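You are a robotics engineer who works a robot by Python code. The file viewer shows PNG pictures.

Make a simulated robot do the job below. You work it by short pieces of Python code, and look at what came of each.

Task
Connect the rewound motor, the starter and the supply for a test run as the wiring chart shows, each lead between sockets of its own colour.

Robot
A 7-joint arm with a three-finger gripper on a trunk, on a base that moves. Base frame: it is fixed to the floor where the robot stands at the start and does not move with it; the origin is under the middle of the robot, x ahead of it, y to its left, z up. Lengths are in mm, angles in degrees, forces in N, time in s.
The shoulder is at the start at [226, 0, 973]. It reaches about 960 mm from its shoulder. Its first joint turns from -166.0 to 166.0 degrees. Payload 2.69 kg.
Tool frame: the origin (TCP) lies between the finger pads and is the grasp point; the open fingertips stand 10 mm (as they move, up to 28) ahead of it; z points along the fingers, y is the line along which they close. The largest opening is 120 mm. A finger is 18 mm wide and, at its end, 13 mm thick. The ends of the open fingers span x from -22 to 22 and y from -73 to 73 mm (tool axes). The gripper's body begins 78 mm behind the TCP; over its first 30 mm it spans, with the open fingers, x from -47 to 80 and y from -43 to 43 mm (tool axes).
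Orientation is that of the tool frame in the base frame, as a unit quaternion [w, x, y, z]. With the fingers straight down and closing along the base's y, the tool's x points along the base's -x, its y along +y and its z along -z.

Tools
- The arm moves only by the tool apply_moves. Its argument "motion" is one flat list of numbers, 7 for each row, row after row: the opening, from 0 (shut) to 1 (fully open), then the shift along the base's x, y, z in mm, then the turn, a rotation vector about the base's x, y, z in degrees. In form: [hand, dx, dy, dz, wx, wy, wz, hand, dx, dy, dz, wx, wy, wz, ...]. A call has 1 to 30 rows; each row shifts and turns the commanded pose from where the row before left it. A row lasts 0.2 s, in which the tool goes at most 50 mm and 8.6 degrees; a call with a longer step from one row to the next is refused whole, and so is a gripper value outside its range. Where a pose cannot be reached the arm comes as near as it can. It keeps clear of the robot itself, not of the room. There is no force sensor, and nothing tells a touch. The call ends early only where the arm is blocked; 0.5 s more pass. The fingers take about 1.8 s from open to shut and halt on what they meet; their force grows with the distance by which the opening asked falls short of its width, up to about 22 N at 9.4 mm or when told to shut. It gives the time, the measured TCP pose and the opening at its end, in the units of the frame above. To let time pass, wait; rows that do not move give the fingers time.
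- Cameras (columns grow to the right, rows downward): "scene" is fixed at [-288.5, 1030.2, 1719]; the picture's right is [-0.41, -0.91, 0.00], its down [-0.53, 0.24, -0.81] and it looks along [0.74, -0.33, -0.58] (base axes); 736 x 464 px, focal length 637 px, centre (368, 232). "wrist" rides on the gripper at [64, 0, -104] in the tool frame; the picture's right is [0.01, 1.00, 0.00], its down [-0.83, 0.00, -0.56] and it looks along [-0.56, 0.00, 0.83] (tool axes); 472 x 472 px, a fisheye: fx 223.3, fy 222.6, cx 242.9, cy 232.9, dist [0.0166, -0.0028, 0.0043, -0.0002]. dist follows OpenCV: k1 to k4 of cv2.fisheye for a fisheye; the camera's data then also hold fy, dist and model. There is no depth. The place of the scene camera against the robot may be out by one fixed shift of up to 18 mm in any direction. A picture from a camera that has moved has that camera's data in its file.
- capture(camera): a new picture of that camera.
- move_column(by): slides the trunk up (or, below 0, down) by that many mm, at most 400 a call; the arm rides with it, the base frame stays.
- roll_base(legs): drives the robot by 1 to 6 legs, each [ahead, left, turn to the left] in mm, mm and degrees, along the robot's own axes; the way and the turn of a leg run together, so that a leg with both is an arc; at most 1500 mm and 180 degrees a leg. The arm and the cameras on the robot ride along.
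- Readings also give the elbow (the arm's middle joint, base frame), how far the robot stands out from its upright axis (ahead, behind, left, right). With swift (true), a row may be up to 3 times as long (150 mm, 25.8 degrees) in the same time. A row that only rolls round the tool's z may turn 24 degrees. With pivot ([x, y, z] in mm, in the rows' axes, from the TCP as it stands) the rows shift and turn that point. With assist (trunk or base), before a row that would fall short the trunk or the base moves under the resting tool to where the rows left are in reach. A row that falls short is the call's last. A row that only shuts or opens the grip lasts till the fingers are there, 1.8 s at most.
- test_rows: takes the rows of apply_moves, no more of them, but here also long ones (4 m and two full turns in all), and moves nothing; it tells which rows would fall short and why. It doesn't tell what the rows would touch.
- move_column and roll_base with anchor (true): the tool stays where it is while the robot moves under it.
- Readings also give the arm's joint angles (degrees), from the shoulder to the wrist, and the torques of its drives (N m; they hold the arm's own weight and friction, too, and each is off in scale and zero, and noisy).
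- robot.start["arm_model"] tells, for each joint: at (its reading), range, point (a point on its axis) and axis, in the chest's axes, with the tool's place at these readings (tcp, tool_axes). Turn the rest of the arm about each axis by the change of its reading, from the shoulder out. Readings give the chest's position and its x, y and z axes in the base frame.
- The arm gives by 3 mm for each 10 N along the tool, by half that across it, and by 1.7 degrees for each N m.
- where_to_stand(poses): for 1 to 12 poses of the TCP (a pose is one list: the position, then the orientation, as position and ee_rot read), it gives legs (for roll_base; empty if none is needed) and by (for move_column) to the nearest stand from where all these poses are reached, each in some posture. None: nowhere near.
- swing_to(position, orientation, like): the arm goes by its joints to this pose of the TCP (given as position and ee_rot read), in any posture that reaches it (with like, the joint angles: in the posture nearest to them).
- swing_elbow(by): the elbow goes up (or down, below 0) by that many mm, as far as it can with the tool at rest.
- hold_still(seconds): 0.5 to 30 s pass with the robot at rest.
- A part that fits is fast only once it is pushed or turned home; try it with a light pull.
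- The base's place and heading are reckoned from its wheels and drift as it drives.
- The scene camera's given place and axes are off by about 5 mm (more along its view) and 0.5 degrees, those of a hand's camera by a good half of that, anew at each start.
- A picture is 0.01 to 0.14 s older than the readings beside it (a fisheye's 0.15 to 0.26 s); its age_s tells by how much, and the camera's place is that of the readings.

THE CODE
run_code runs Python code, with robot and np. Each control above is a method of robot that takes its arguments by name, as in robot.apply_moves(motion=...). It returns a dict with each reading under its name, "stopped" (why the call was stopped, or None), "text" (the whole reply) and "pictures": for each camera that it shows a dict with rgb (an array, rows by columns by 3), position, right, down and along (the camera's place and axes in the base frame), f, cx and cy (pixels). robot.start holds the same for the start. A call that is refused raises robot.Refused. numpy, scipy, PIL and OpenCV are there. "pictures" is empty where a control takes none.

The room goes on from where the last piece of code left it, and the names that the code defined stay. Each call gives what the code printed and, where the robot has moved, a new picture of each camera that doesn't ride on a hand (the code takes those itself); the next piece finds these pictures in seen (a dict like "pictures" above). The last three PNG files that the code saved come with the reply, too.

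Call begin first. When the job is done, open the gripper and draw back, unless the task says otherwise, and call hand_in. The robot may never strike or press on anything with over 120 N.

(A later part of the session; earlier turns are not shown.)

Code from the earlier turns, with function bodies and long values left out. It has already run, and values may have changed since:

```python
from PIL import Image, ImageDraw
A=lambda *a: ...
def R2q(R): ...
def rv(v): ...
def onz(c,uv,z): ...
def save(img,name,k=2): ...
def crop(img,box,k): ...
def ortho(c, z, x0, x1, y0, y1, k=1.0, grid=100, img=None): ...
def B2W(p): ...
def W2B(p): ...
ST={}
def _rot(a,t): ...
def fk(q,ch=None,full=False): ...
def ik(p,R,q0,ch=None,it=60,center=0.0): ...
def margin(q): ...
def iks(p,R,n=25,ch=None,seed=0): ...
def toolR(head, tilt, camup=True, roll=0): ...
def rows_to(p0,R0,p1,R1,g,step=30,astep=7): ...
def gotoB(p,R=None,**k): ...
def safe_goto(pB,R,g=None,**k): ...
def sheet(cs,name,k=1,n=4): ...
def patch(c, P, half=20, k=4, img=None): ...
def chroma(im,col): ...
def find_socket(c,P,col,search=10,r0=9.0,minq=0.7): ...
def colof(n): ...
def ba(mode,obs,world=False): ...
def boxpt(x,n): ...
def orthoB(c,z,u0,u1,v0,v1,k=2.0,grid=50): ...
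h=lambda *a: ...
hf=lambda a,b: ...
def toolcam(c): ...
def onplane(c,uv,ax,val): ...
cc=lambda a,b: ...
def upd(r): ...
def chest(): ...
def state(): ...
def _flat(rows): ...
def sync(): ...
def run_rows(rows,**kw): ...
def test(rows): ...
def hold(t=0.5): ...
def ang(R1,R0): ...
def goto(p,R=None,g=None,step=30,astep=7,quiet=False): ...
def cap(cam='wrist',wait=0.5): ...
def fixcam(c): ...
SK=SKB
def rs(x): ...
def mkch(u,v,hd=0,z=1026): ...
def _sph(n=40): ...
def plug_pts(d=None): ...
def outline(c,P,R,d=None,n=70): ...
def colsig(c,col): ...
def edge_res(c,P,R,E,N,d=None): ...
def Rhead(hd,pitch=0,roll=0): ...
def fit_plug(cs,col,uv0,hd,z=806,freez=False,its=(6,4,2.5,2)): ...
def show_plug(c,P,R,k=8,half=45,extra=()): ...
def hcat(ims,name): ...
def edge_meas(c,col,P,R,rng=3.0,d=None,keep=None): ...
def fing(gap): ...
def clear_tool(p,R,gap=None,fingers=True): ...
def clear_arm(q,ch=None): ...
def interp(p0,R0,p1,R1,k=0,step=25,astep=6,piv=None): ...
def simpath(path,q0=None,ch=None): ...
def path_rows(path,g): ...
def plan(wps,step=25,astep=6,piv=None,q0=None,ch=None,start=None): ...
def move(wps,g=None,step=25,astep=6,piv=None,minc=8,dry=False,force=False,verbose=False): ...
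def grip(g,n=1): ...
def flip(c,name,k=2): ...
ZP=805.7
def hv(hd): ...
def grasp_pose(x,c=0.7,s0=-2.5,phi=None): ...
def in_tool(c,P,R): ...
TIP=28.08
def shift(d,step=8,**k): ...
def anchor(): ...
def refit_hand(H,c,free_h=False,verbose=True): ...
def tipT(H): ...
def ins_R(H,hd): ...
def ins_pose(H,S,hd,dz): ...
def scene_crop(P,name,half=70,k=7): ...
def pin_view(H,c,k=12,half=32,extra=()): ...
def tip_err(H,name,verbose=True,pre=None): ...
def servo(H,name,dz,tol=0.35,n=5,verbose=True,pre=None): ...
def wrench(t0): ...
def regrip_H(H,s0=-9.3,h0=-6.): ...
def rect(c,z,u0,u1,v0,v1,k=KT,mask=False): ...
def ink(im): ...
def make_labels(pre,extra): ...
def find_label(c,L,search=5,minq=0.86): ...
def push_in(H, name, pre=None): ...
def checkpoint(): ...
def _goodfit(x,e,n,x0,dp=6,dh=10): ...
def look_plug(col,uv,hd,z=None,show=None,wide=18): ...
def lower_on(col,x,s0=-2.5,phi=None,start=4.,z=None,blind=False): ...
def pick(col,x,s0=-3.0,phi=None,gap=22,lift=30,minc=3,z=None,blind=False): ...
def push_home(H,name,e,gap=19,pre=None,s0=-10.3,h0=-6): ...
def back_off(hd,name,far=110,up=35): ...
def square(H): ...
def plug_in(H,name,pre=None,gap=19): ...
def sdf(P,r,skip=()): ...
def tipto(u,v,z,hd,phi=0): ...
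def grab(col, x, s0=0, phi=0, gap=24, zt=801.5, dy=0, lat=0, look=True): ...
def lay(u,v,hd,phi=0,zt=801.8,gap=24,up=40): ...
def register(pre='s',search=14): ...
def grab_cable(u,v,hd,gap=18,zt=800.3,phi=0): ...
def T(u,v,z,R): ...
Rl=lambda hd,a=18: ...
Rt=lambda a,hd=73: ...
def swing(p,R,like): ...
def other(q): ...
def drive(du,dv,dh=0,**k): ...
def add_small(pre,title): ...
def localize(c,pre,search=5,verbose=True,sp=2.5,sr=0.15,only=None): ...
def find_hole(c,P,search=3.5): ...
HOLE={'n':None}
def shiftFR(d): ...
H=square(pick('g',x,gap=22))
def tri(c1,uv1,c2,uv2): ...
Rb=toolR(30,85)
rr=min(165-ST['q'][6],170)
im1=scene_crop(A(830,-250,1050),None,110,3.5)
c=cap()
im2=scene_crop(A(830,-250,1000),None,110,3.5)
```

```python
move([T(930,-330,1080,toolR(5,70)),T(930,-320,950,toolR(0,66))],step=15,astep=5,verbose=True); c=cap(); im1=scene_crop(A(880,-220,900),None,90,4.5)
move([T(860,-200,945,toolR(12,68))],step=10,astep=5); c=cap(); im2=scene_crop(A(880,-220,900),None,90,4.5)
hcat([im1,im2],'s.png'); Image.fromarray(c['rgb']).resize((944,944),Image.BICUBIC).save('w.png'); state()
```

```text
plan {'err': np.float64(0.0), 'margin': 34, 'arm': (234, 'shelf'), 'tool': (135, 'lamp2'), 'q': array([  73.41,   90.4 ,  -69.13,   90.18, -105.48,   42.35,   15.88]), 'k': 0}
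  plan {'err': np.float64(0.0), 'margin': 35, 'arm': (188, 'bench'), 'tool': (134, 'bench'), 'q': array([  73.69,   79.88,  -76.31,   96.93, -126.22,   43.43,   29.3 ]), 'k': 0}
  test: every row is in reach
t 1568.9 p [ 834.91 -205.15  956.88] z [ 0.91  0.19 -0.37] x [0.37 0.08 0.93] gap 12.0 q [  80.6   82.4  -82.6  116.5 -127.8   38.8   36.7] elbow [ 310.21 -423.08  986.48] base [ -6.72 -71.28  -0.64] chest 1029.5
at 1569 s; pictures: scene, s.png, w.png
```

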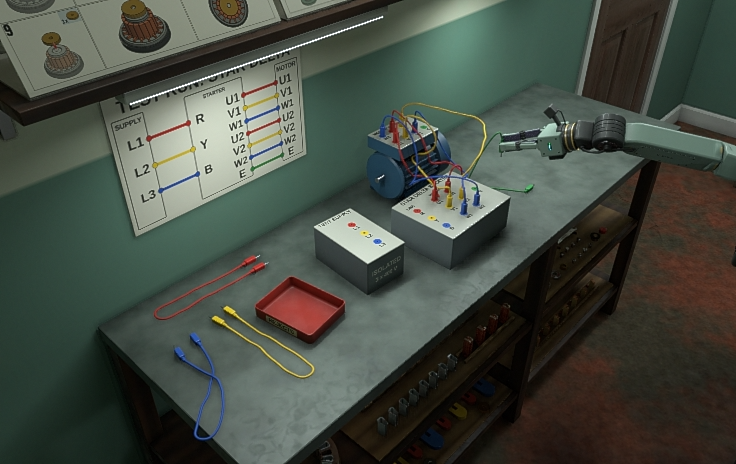

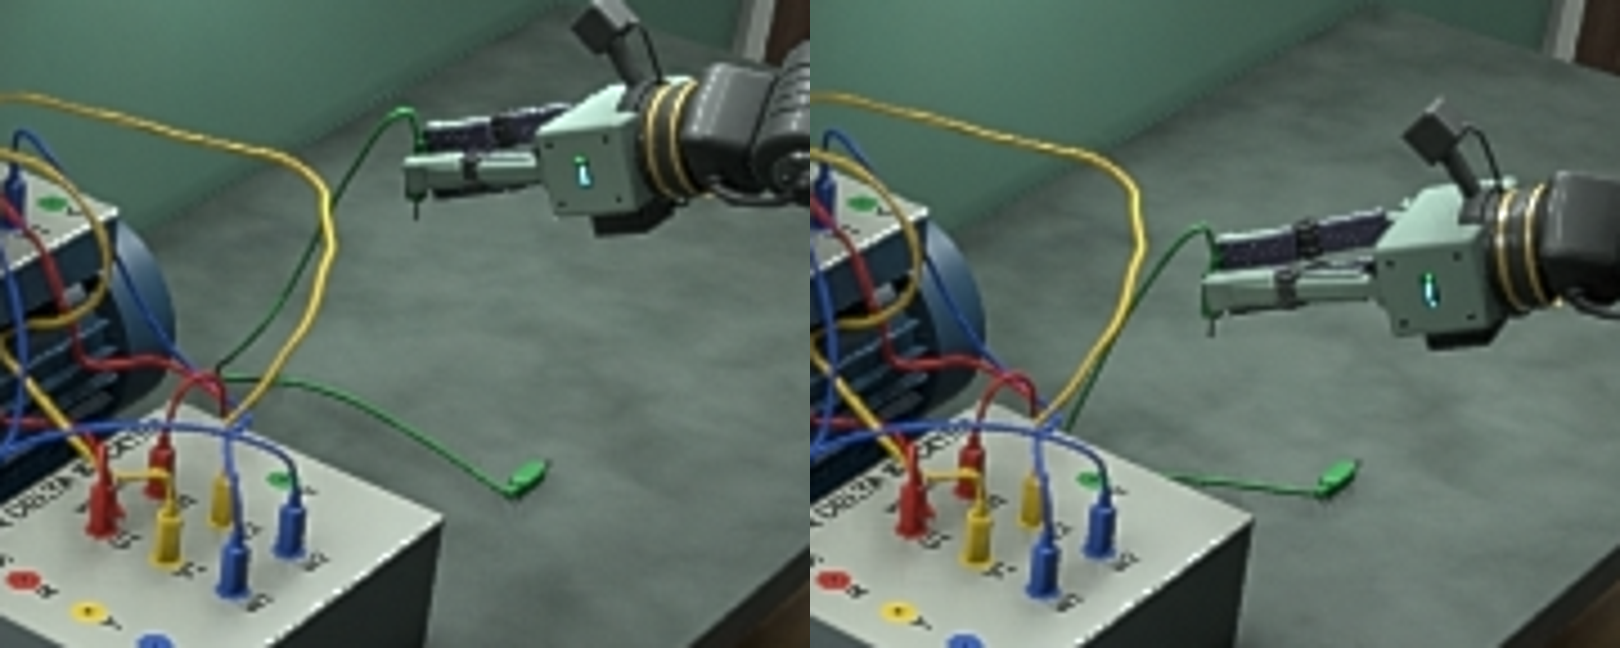

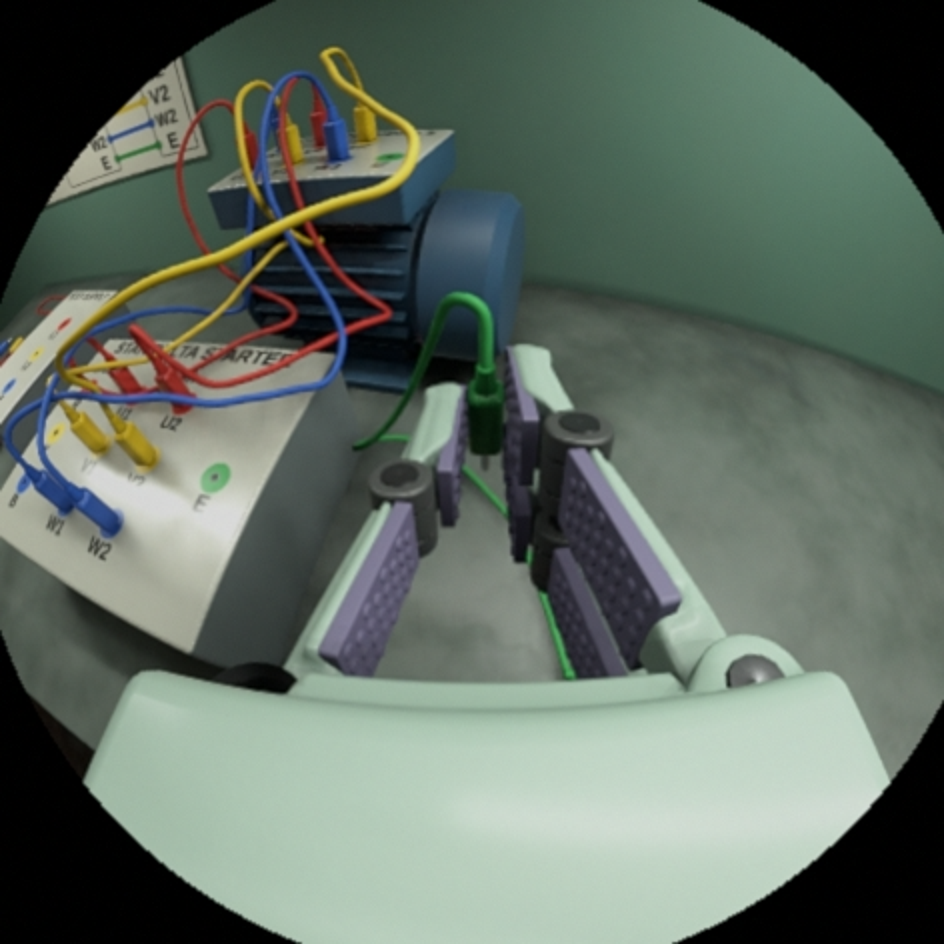

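```python
pi,Ri=ins_pose(H,SK['sE'],22,22)
move([(pi+A(-30,-70,8),Ri),(pi+A(-25,-22,8),Ri)],step=10,astep=5,verbose=True)
try: cl=register(search=18)
except Exception as ex: print(ex)
c=cap(); scene_crop(A(850,-100,920),'s.png',70,6); Image.fromarray(c['rgb']).resize((944,944),Image.BICUBIC).save('w.png'); state()
```

```text
plan {'err': np.float64(0.0), 'margin': 21, 'arm': (191, 'bench'), 'tool': (65, 'starter'), 'q': array([  81.63,   69.62,  -78.06,  126.25, -125.7 ,   43.09,   24.9 ]), 'k': 0}
  plan {'err': np.float64(0.0), 'margin': 19, 'arm': (180, 'bench'), 'tool': (46, 'starter'), 'q': array([  74.19,   64.16,  -75.2 ,  128.11, -133.99,   50.9 ,   28.92]), 'k': 0}
  test: every row is in reach
  loc sv2 su2 su1 se d [ 4.65 11.71  0.49  0.01 -0.02  0.69] sd [0.53 0.37 0.66] chi 0.44
t 1573.1 p [797.21 -74.37 960.98] z [ 0.88  0.37 -0.31] x [0.29 0.12 0.95] gap 12.0 q [  76.7   77.5  -81.8  128.2 -135.7   42.1   42. ] elbow [ 341.11 -407.31  946.28] base [ -2.2  -69.14   0.05] chest 1026.4
at 1573 s; pictures: scene, s.png, w.png
```

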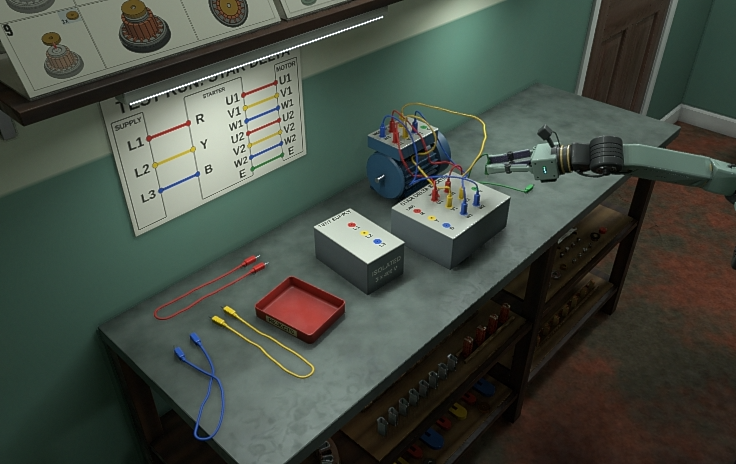

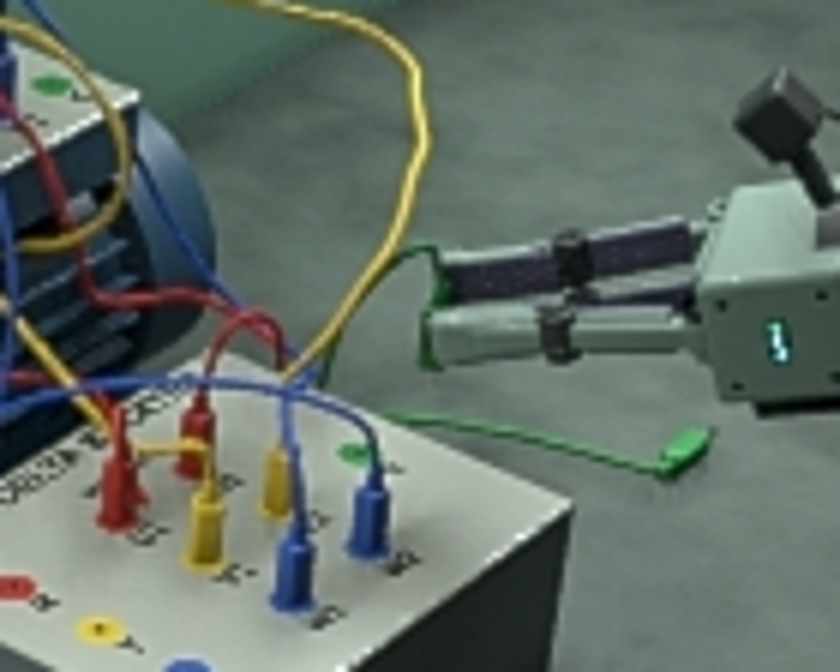

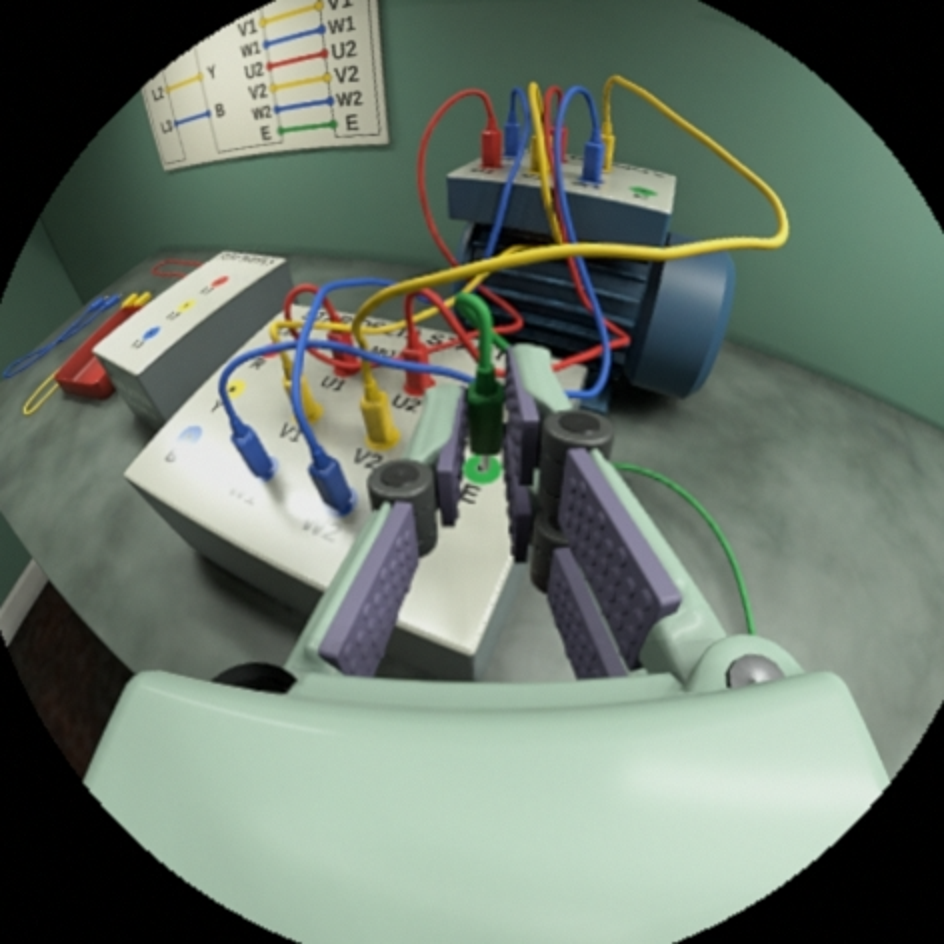

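```python
pi,Ri=ins_pose(H,SK['sE'],22,17)
move([(pi,Ri)],step=8,verbose=True); HOLE['n']='sE'
e,cl=tip_err(H,'sE'); Hc=dict(H); refit_hand(Hc,cl)
hcat([crop(cl['rgb'],(130,90,380,340),3.2),pin_view(H,cl,11,36,[SK['sE']])],'w.png')
```

```text
plan {'err': np.float64(0.0), 'margin': 20, 'arm': (159, 'starter'), 'tool': (32, 'starter'), 'q': array([  71.69,   68.86,  -79.05,  124.91, -138.36,   46.93,   35.74]), 'k': 0}
  test: every row is in reach
  loc sY sE sw2 sw1 sb su2 su1 se sv2a d [-0.34 -0.27 -0.29  0.01  0.01  0.1 ] sd [0.24 0.14 0.31] chi 0.32
  tip-socket [ 0.92 -0.87 17.33] tau [-0.23 17.23  9.18  2.86 -0.95 -1.11 -0.03]
refit ds,dy,dyaw [ 0.56 -0.29 -0.47] rms 1.26 48 P [-5.84 -0.44 31.48] axis [-0.95 -0.01  0.31]
at 1575 s; pictures: scene, w.png
```

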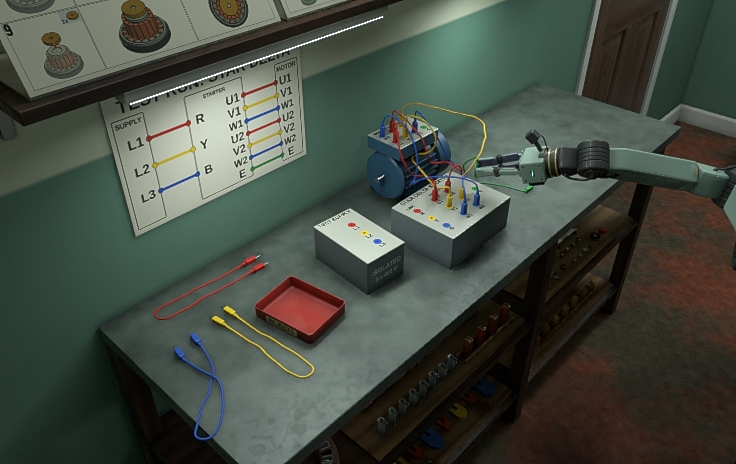

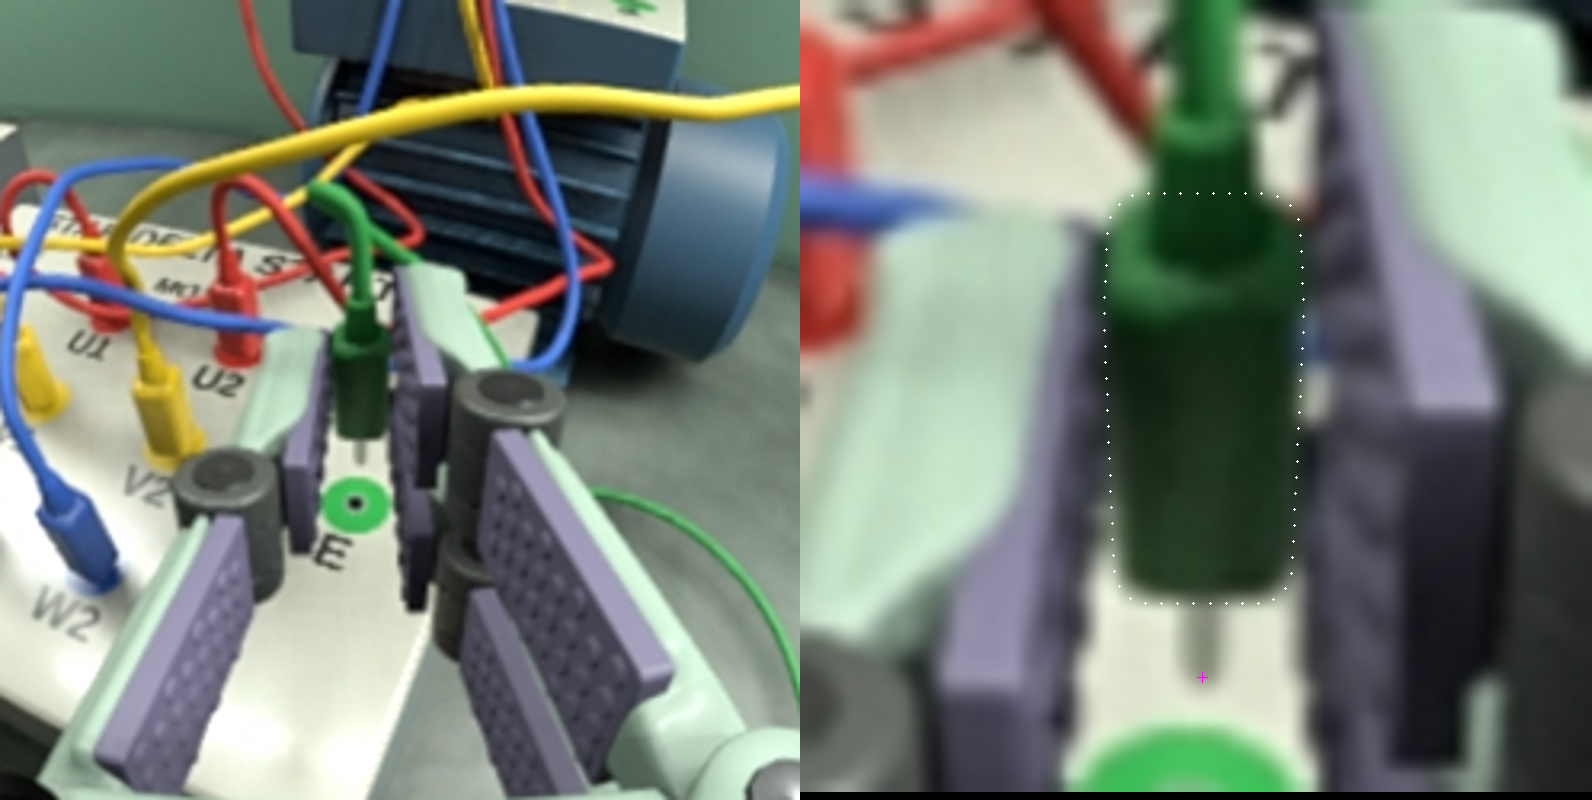

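```python
plug_in(H,'sE'); HOLE['n']=None; state()
```

```text
over sE [ 0.3  -0.08  3.88] marks 9 sd [0.25 0.17 0.34]
  in: room 12.6 last [-16.12   0.13   0.36 -12.47   7.8    6.  ] entry [-2.12 -0.24  0.72 -1.68  2.36 10.  ]
  home: gap 12.2 from -12.6 travel,F [[-0.1, 4.0], [-0.1, 7.4], [-1.2, 8.5], [-1.2, 10.9], [-1.3, 14.7]] => depth 13.8 finger over panel 2.5 pull -0.1 moved -0.12
t 1605.6 p [826.58 -62.05 920.58] z [ 0.88  0.36 -0.31] x [0.28 0.12 0.95] gap 19.3 q [  72.6   71.9  -85.5  123.4 -143.4   40.9   41.4] elbow [ 361.56 -386.43  919.28] base [ -2.2  -69.14   0.05] chest 1028.0
at 1606 s; pictures: scene, home.png
```

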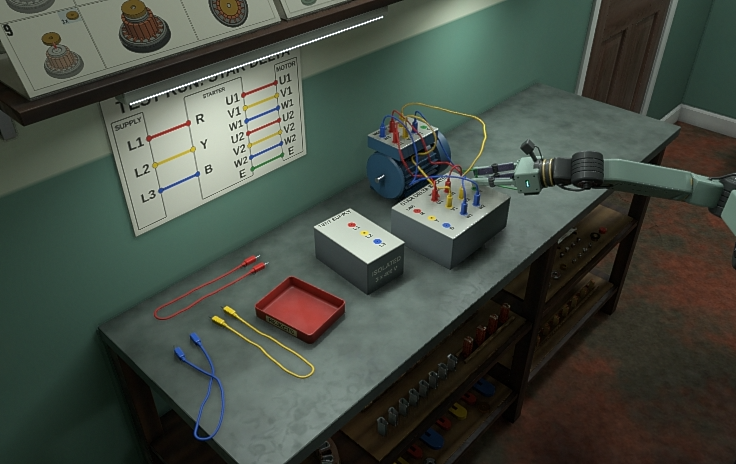

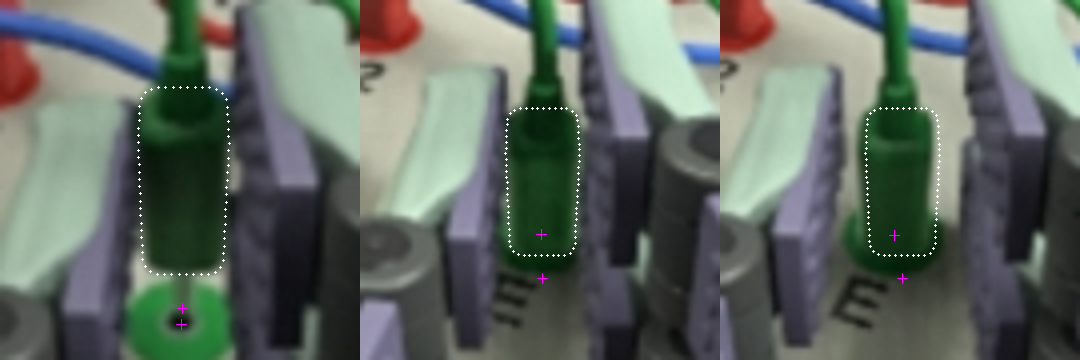

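```python
back_off(22,'sE',90,45)
move([T(770,-220,1000,toolR(20,55))],step=20)
c=cap(); sc=cap('scene',0); print(onz(sc,A(529,188),805))
hcat([orthoB(c,805,700,1000,-420,-80,2.2),orthoB(sc,805,700,1000,-420,-80,2.2)],'o.png'); Image.fromarray(c['rgb']).resize((944,944),Image.BICUBIC).save('w.png'); state()
```

```text
[ 814.93 -267.42  805.  ]
t 1610.2 p [ 750.44 -227.82 1017.88] z [ 0.77  0.29 -0.57] x [0.54 0.2  0.82] gap 19.3 q [ 92.8  95.8 -74.8 118.6 -86.   45.9  10.4] elbow [ 240.62 -432.95 1079.48] base [ -2.2  -69.14   0.05] chest 1035.7
at 1610 s; pictures: scene, o.png, w.png
```

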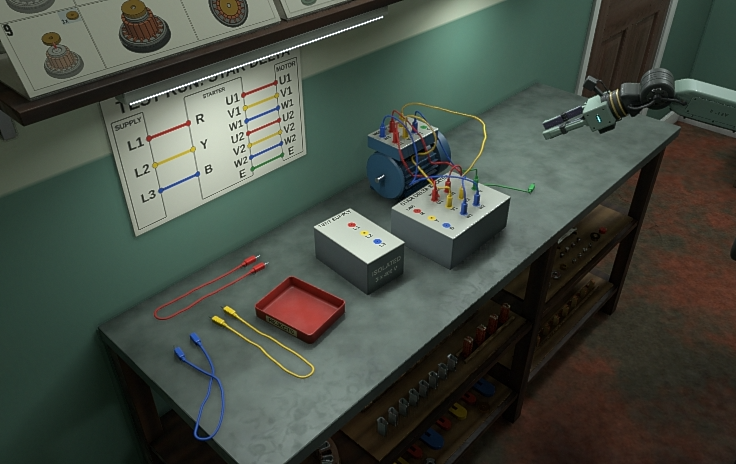

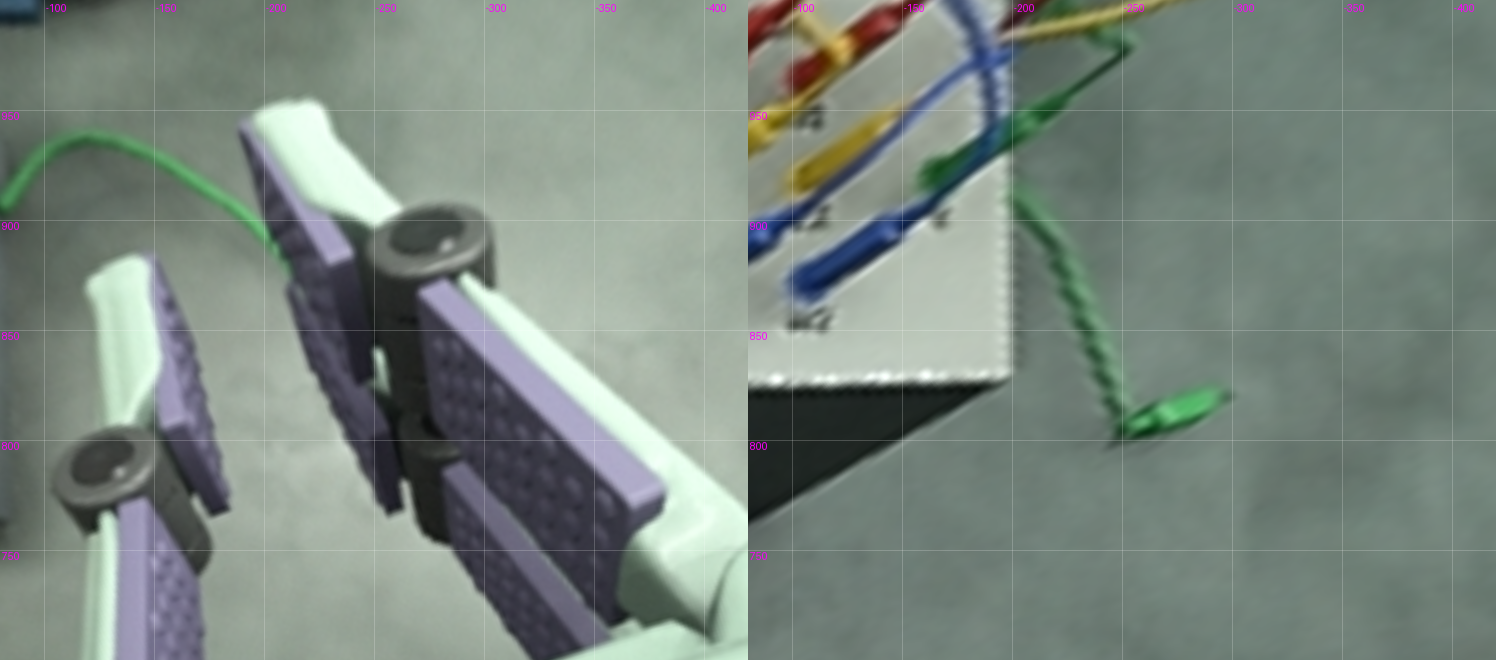

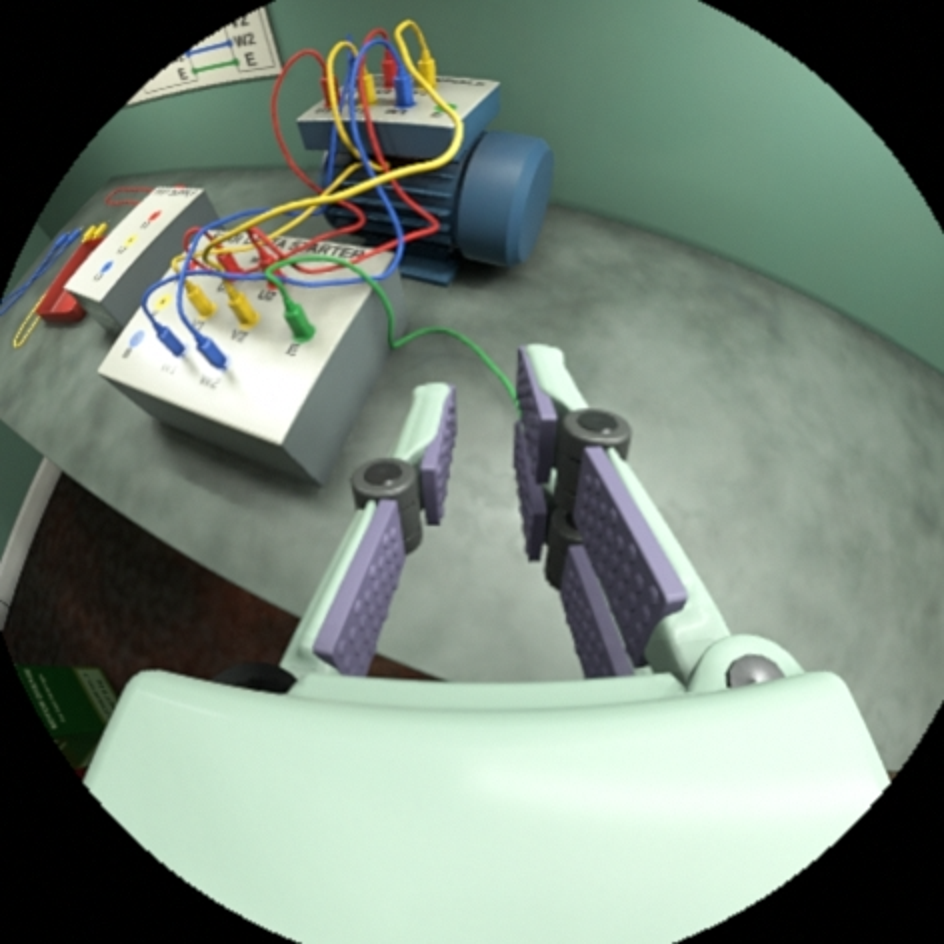

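```python
xg=A(812,-275,ZP,-70)
move([T(790,-290,970,toolR(60,15)),grasp_pose(xg,90)],g=22/120,verbose=True)
drive(235,0,anchor=True); state()
try: cl=register(search=18)
except Exception as ex: print(ex)
c=cap(); orthoB(c,805,740,900,-350,-180,5,grid=20).save('o.png'); Image.fromarray(c['rgb']).resize((944,944),Image.BICUBIC).save('w.png'); state()
```

```text
plan {'err': np.float64(0.0), 'margin': 19, 'arm': (144, 'shelf'), 'tool': (134, 'shelf'), 'q': array([ 64.03, 102.64, -77.19,  70.72, -70.31,  96.27, -48.36]), 'k': 0}
  plan {'err': np.float64(0.0), 'margin': 18, 'arm': (145, 'shelf'), 'tool': (93, 'bench'), 'q': array([ 55.67, 105.65, -90.52,  83.93, -92.21,  93.69, -82.28]), 'k': 0}
  test: every row is in reach
t 1620.5 p [ 807.13 -266.81  923.68] z [ 0.1  -0.3  -0.95] x [-0.32  0.9  -0.31] gap 22.0 q [ 91.2 112.8 -78.3 129.6 -82.1  90.5 -69.5] elbow [ 483.08 -400.13 1170.88] base [231.15 -74.61  -0.05] chest 1025.3
  loc  d [0. 0. 0. 0. 0. 0.] sd [10.  10.   1.2] chi 0.0
few marks
t 1621.5 p [ 807.26 -266.75  923.58] z [ 0.1  -0.3  -0.95] x [-0.32  0.9  -0.31] gap 22.0 q [ 91.2 112.8 -78.3 129.6 -82.1  90.5 -69.5] elbow [ 483.08 -400.13 1170.88] base [231.24 -74.64  -0.05] chest 1025.3
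at 1622 s; pictures: scene, o.png, w.png
```

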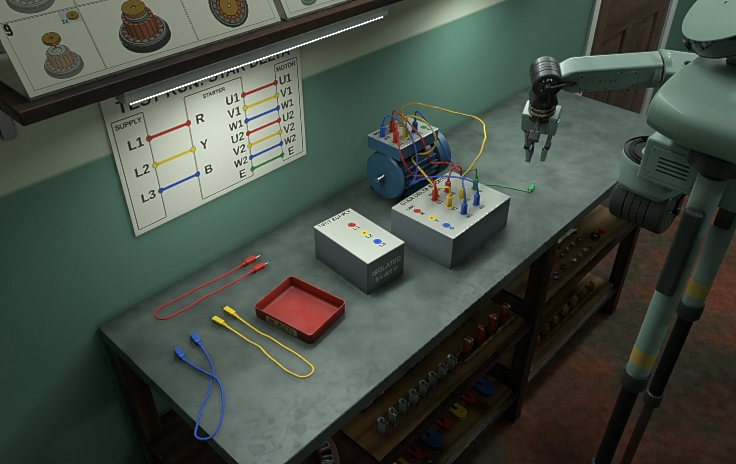

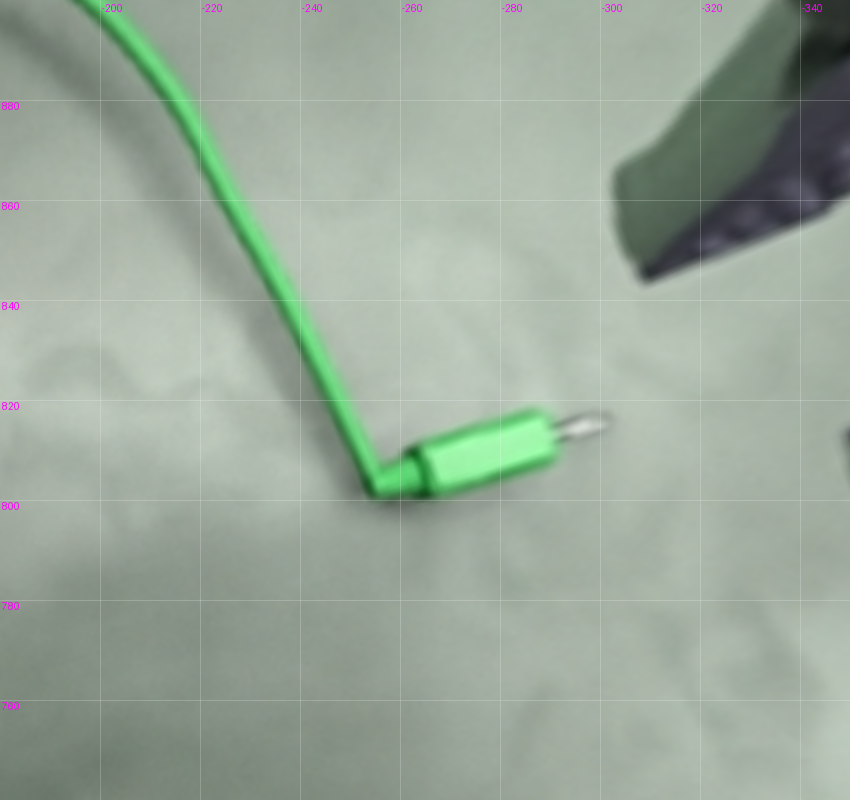

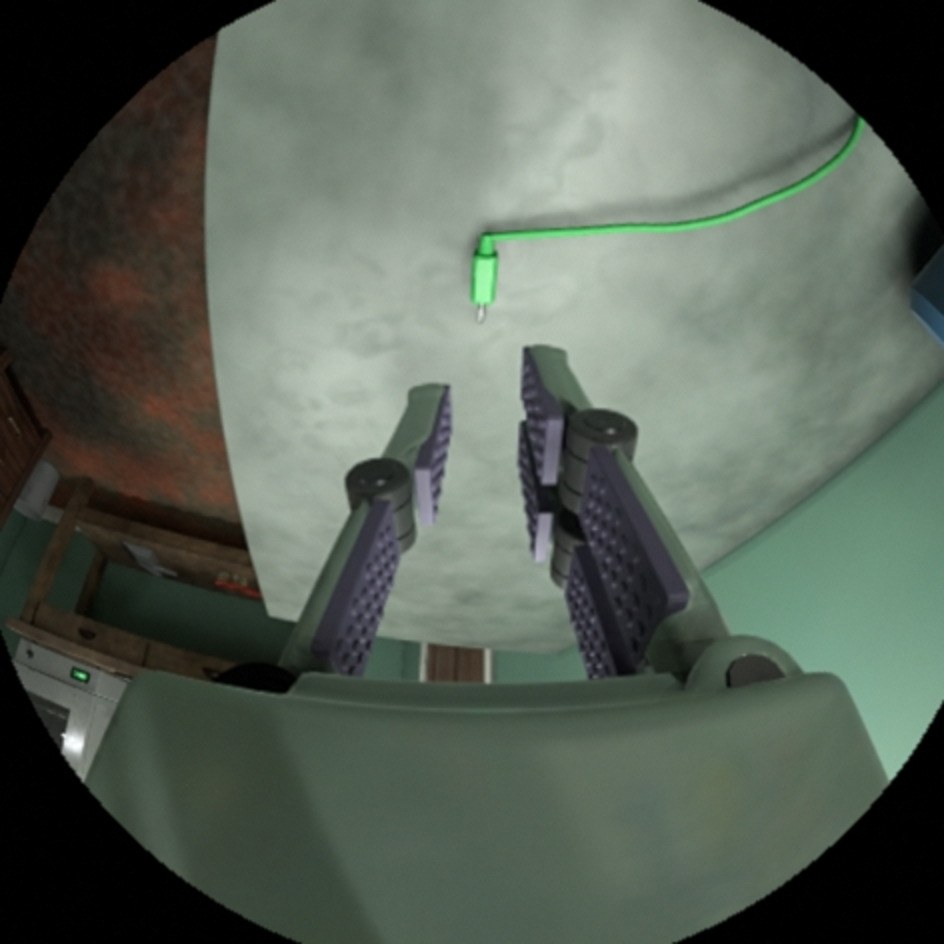

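```python
x,e,c=look_plug('g',A(809,-277),-73,wide=8)
H=square(pick('g',x,s0=-1.5,gap=21)); state(); print('room',(tipT(H)-A(-22,0,TIP))@H['R'][:,0])
```

```text
plug [ 808.79 -275.23  805.7   -74.79] 0.39 [55]
  plug [ 808.09 -274.58  805.7   -74.01] 0.47 [54]
  touch [(0.57, 5.8)] clear 0.23 tip z 800.3 plug in tool [-3.81 -0.95 30.53] yaw -0.5
refit ds,dy,dyaw [ 2.88 -0.18 -1.29] rms 1.22 54 P [-6.55 -0.18 31.42] axis [-0.95 -0.02  0.31]
t 1632.2 p [ 804.3  -263.76  864.38] z [ 0.09 -0.29 -0.95] x [-0.27  0.91 -0.31] gap 12.2 q [ 88.7 106.2 -85.6 132.5 -91.2  90.4 -62.3] elbow [ 502.83 -413.14 1124.68] base [231.24 -74.64  -0.05] chest 1026.3
room 13.765169600445402
at 1632 s; pictures: scene, pick.png
```

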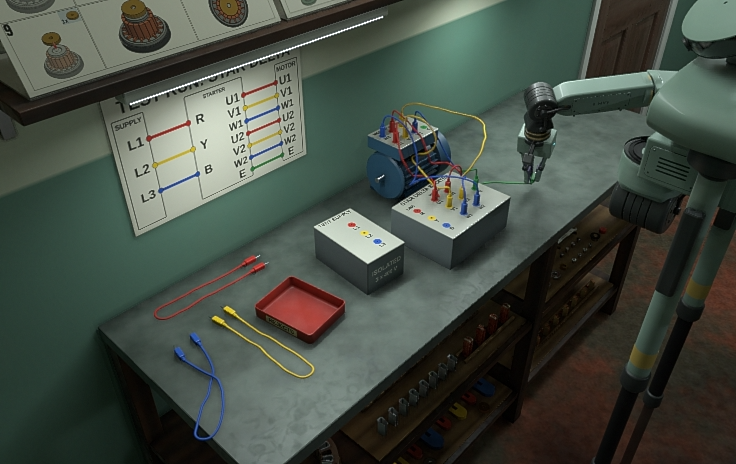

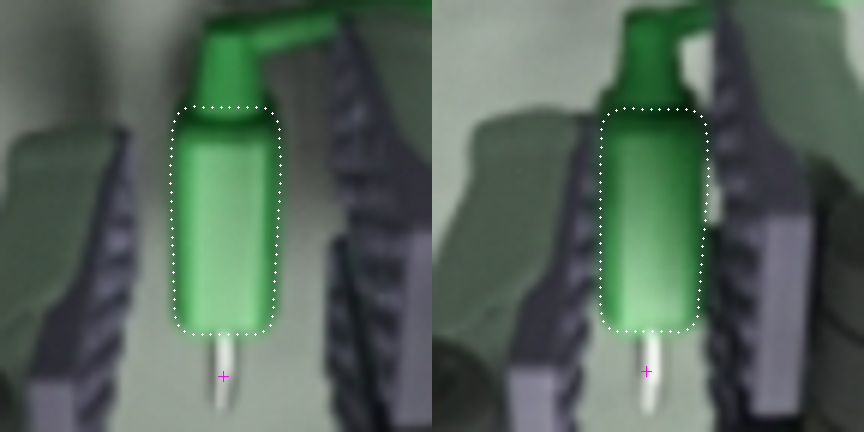

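```python
xl=A(800,-400,ZP,-105)
move([grasp_pose(A(780,-350,ZP,-100),25),grasp_pose(A(790,-425,ZP,-105),20),grasp_pose(xl+A(-8,-15,0,0),8)],step=12,astep=5,minc=3); hold()
c=cap(); a=pin_view(H,c,5,48)
p,R=grasp_pose(xl+A(-8,-15,0,0),1.2); shift((0,0,p[2]-ST['p'][2]),step=3); grip(22/120); shift((0,0,35)); c=cap()
hcat([a,Image.fromarray(c['rgb'])],'w.png')
x,e,c=look_plug('g',A(792,-415),-105,wide=12)
```

```text
plug [ 792.72 -413.76  805.7  -107.9 ] 0.29 [55]
at 1641 s; pictures: scene, w.png, pick.png
```

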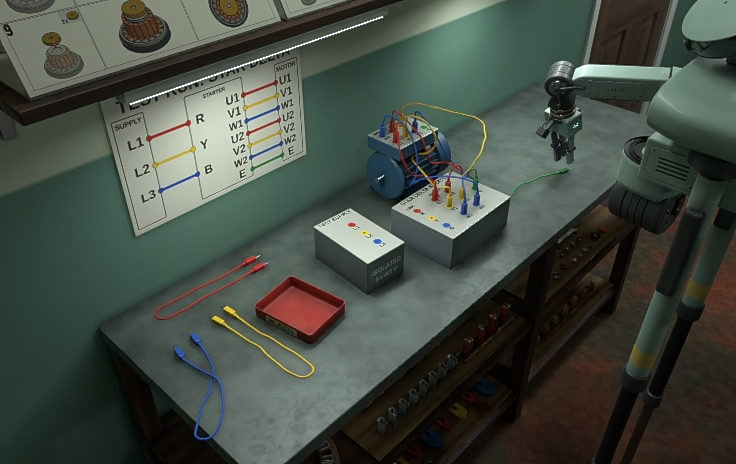

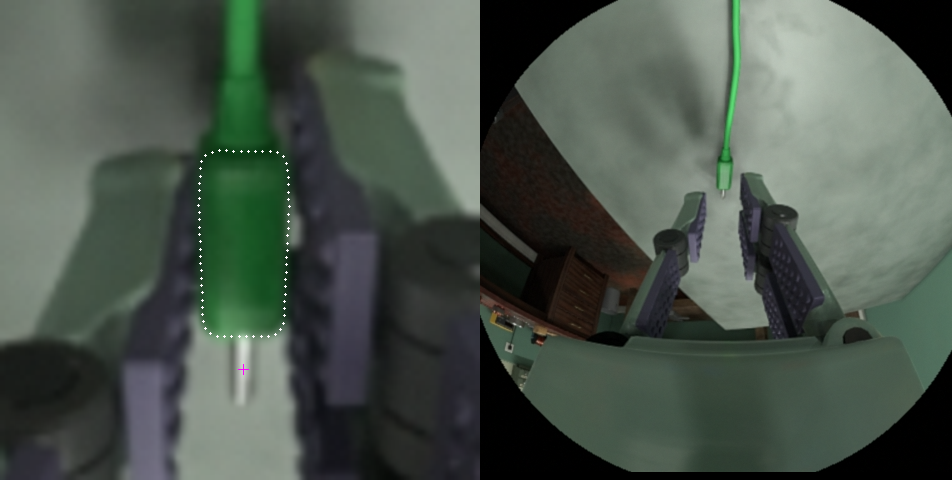

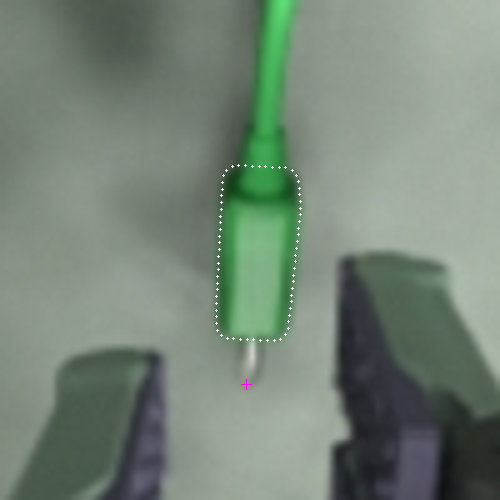

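```python
H=square(pick('g',x,gap=22)); state(); print('room',(tipT(H)-A(-22,0,TIP))@H['R'][:,0])
```

```text
plug [ 791.81 -414.27  805.7  -107.35] 0.32 [55]
  touch [(2.62, -1.0), (0.77, 2.9), (0.26, 7.2)] clear 0.1 tip z 798.4 plug in tool [-4.57 -0.52 30.72] yaw 0.0
refit ds,dy,dyaw [ 0.83 -0.17 -2.26] rms 0.91 54 P [-5.36 -0.17 30.97] axis [-0.95 -0.04  0.31]
t 1653.9 p [ 795.65 -401.58  860.38] z [-0.09 -0.29 -0.95] x [ 0.29  0.91 -0.3 ] gap 12.1 q [ 93.8 106.1 -91.  114.2 -89.9  93.2 -52.7] elbow [ 469.87 -421.29 1120.08] base [231.24 -74.64  -0.05] chest 1026.5
room 12.518732242908191
at 1654 s; pictures: scene, pick.png
```

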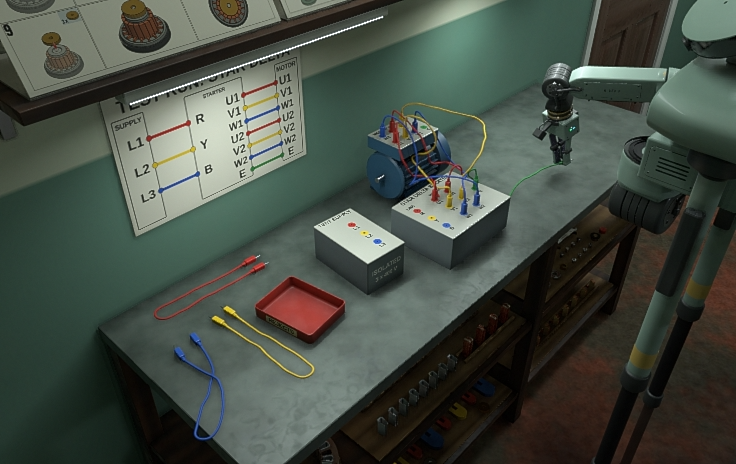

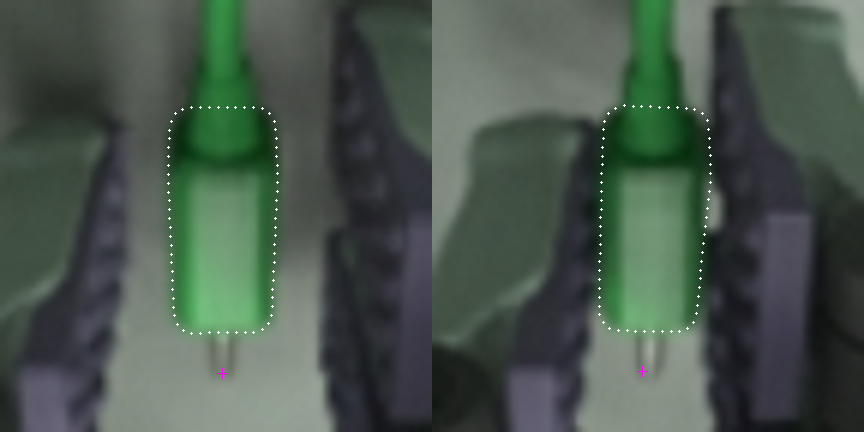

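```python
pi,Ri=ins_pose(H,SK['mE'],84,17)
move([T(820,-380,930,toolR(72,20)),T(900,-330,1010,toolR(72,66)),(pi-hv(84)*120+A(0,0,15),Ri)],step=15,astep=5,verbose=True)
try: cl=register('ms',search=18)
except Exception as ex: print(ex)
c=cap(); scene_crop(A(970,-130,980),'s.png',70,6); Image.fromarray(c['rgb']).resize((944,944),Image.BICUBIC).save('w.png'); state()
```

```text
plan {'err': np.float64(0.0), 'margin': 19, 'arm': (143, 'lamp2'), 'tool': (42, 'bench'), 'q': array([ 97.92, 100.31, -77.02,  94.84, -59.24,  95.36, -69.88]), 'k': 0}
  plan {'err': np.float64(0.0), 'margin': 20, 'arm': (142, 'lamp2'), 'tool': (132, 'lamp2'), 'q': array([ 88.42,  88.42, -73.37,  73.96, -30.06,  94.14, -74.87]), 'k': 0}
  plan {'err': np.float64(0.0), 'margin': 19, 'arm': (119, 'wall'), 'tool': (95, 'motor'), 'q': array([ 61.51,  90.66, -73.13,  54.76, -26.44,  96.07, -77.11]), 'k': 0}
  test: every row is in reach
  loc me d [-0.47  4.75  0.09  0.    0.    0.02] sd [3.05 1.76 1.19] chi 0.17
few marks
t 1662.4 p [1025.21 -236.09 1049.78] z [ 0.1   0.95 -0.31] x [0.03 0.31 0.95] gap 12.1 q [ 59.9  86.6 -64.8  53.9 -34.5  98.6 -74.2] elbow [ 661.29 -369.93 1021.88] base [231.24 -74.64  -0.05] chest 1030.0
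at 1662 s; pictures: scene, s.png, w.png
```

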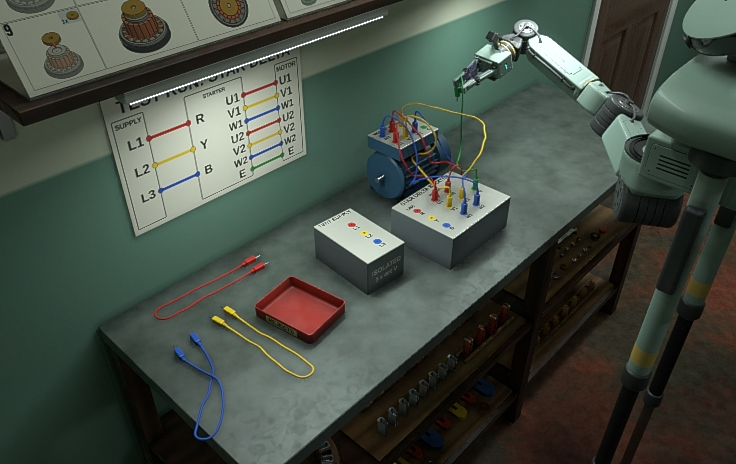

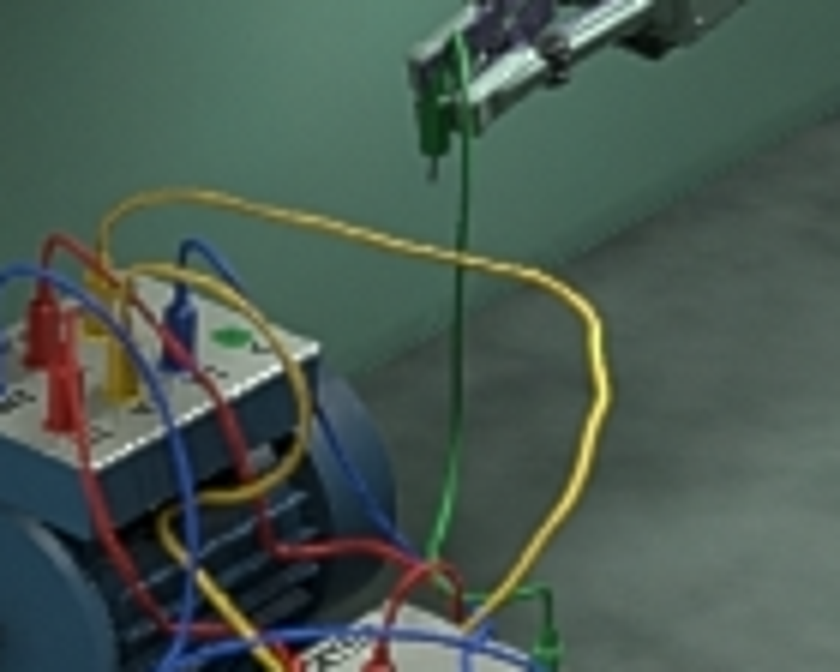

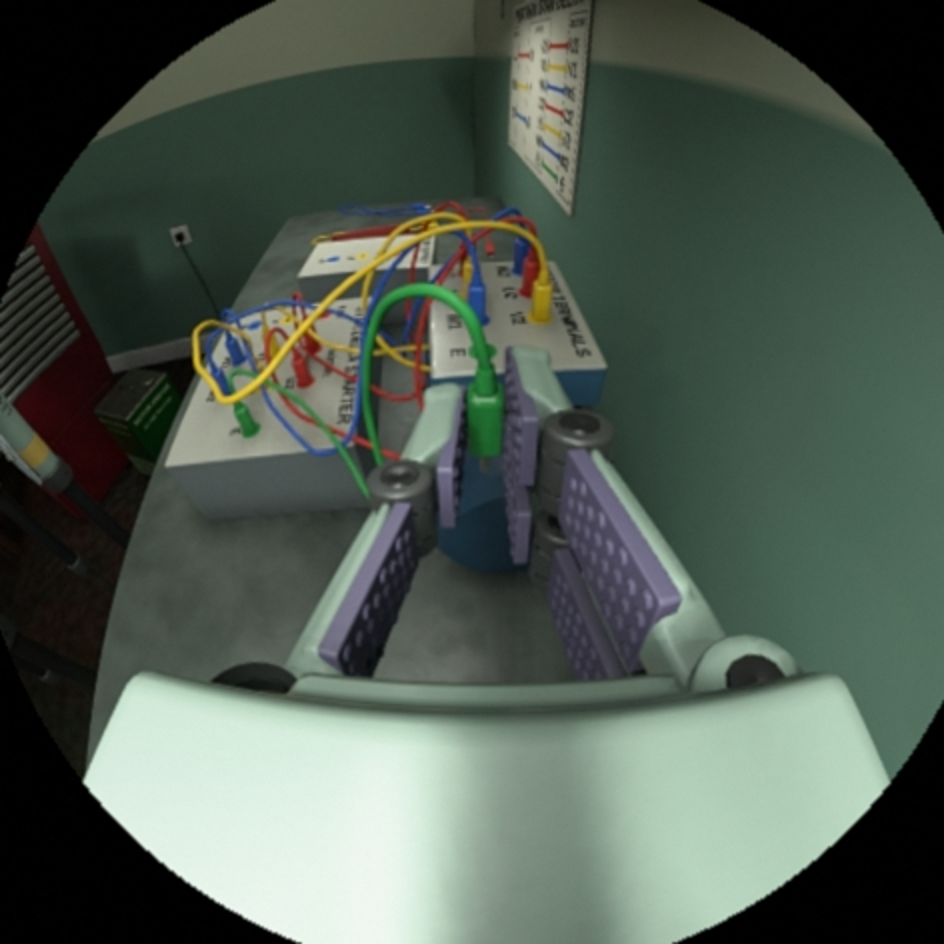

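```python
shiftFR((-0.5,4.7,0))
move([(pi-hv(84)*90,Ri),(pi-hv(84)*50,Ri)],step=10,astep=5,verbose=True)
try: cl=register('ms',search=9)
except Exception as ex: print(ex)
c=cap(); scene_crop(A(1020,-90,1000),'s.png',50,8); crop(c['rgb'],(100,60,390,350),3.2).save('w.png'); state()
```

```text
plan {'err': np.float64(0.0), 'margin': 19, 'arm': (116, 'wall'), 'tool': (68, 'motor'), 'q': array([ 61.  ,  85.49, -68.04,  60.06, -33.15,  93.32, -73.75]), 'k': 0}
  plan {'err': np.float64(0.0), 'margin': 23, 'arm': (112, 'wall'), 'tool': (53, 'mbox'), 'q': array([ 61.09,  85.53, -69.94,  66.27, -32.23,  87.25, -71.82]), 'k': 0}
  test: every row is in reach
  loc t5 d [ 0.87 -0.02  0.01  0.   -0.   -0.02] sd [1.86 2.   1.19] chi 0.03
few marks
t 1665.4 p [1030.38 -164.19 1033.98] z [ 0.11  0.95 -0.31] x [0.03 0.31 0.95] gap 12.1 q [ 60.4  83.  -65.6  66.5 -36.4  88.7 -69.8] elbow [ 660.47 -364.05  998.18] base [230.74 -69.94  -0.05] chest 1030.0
at 1665 s; pictures: scene, s.png, w.png
```

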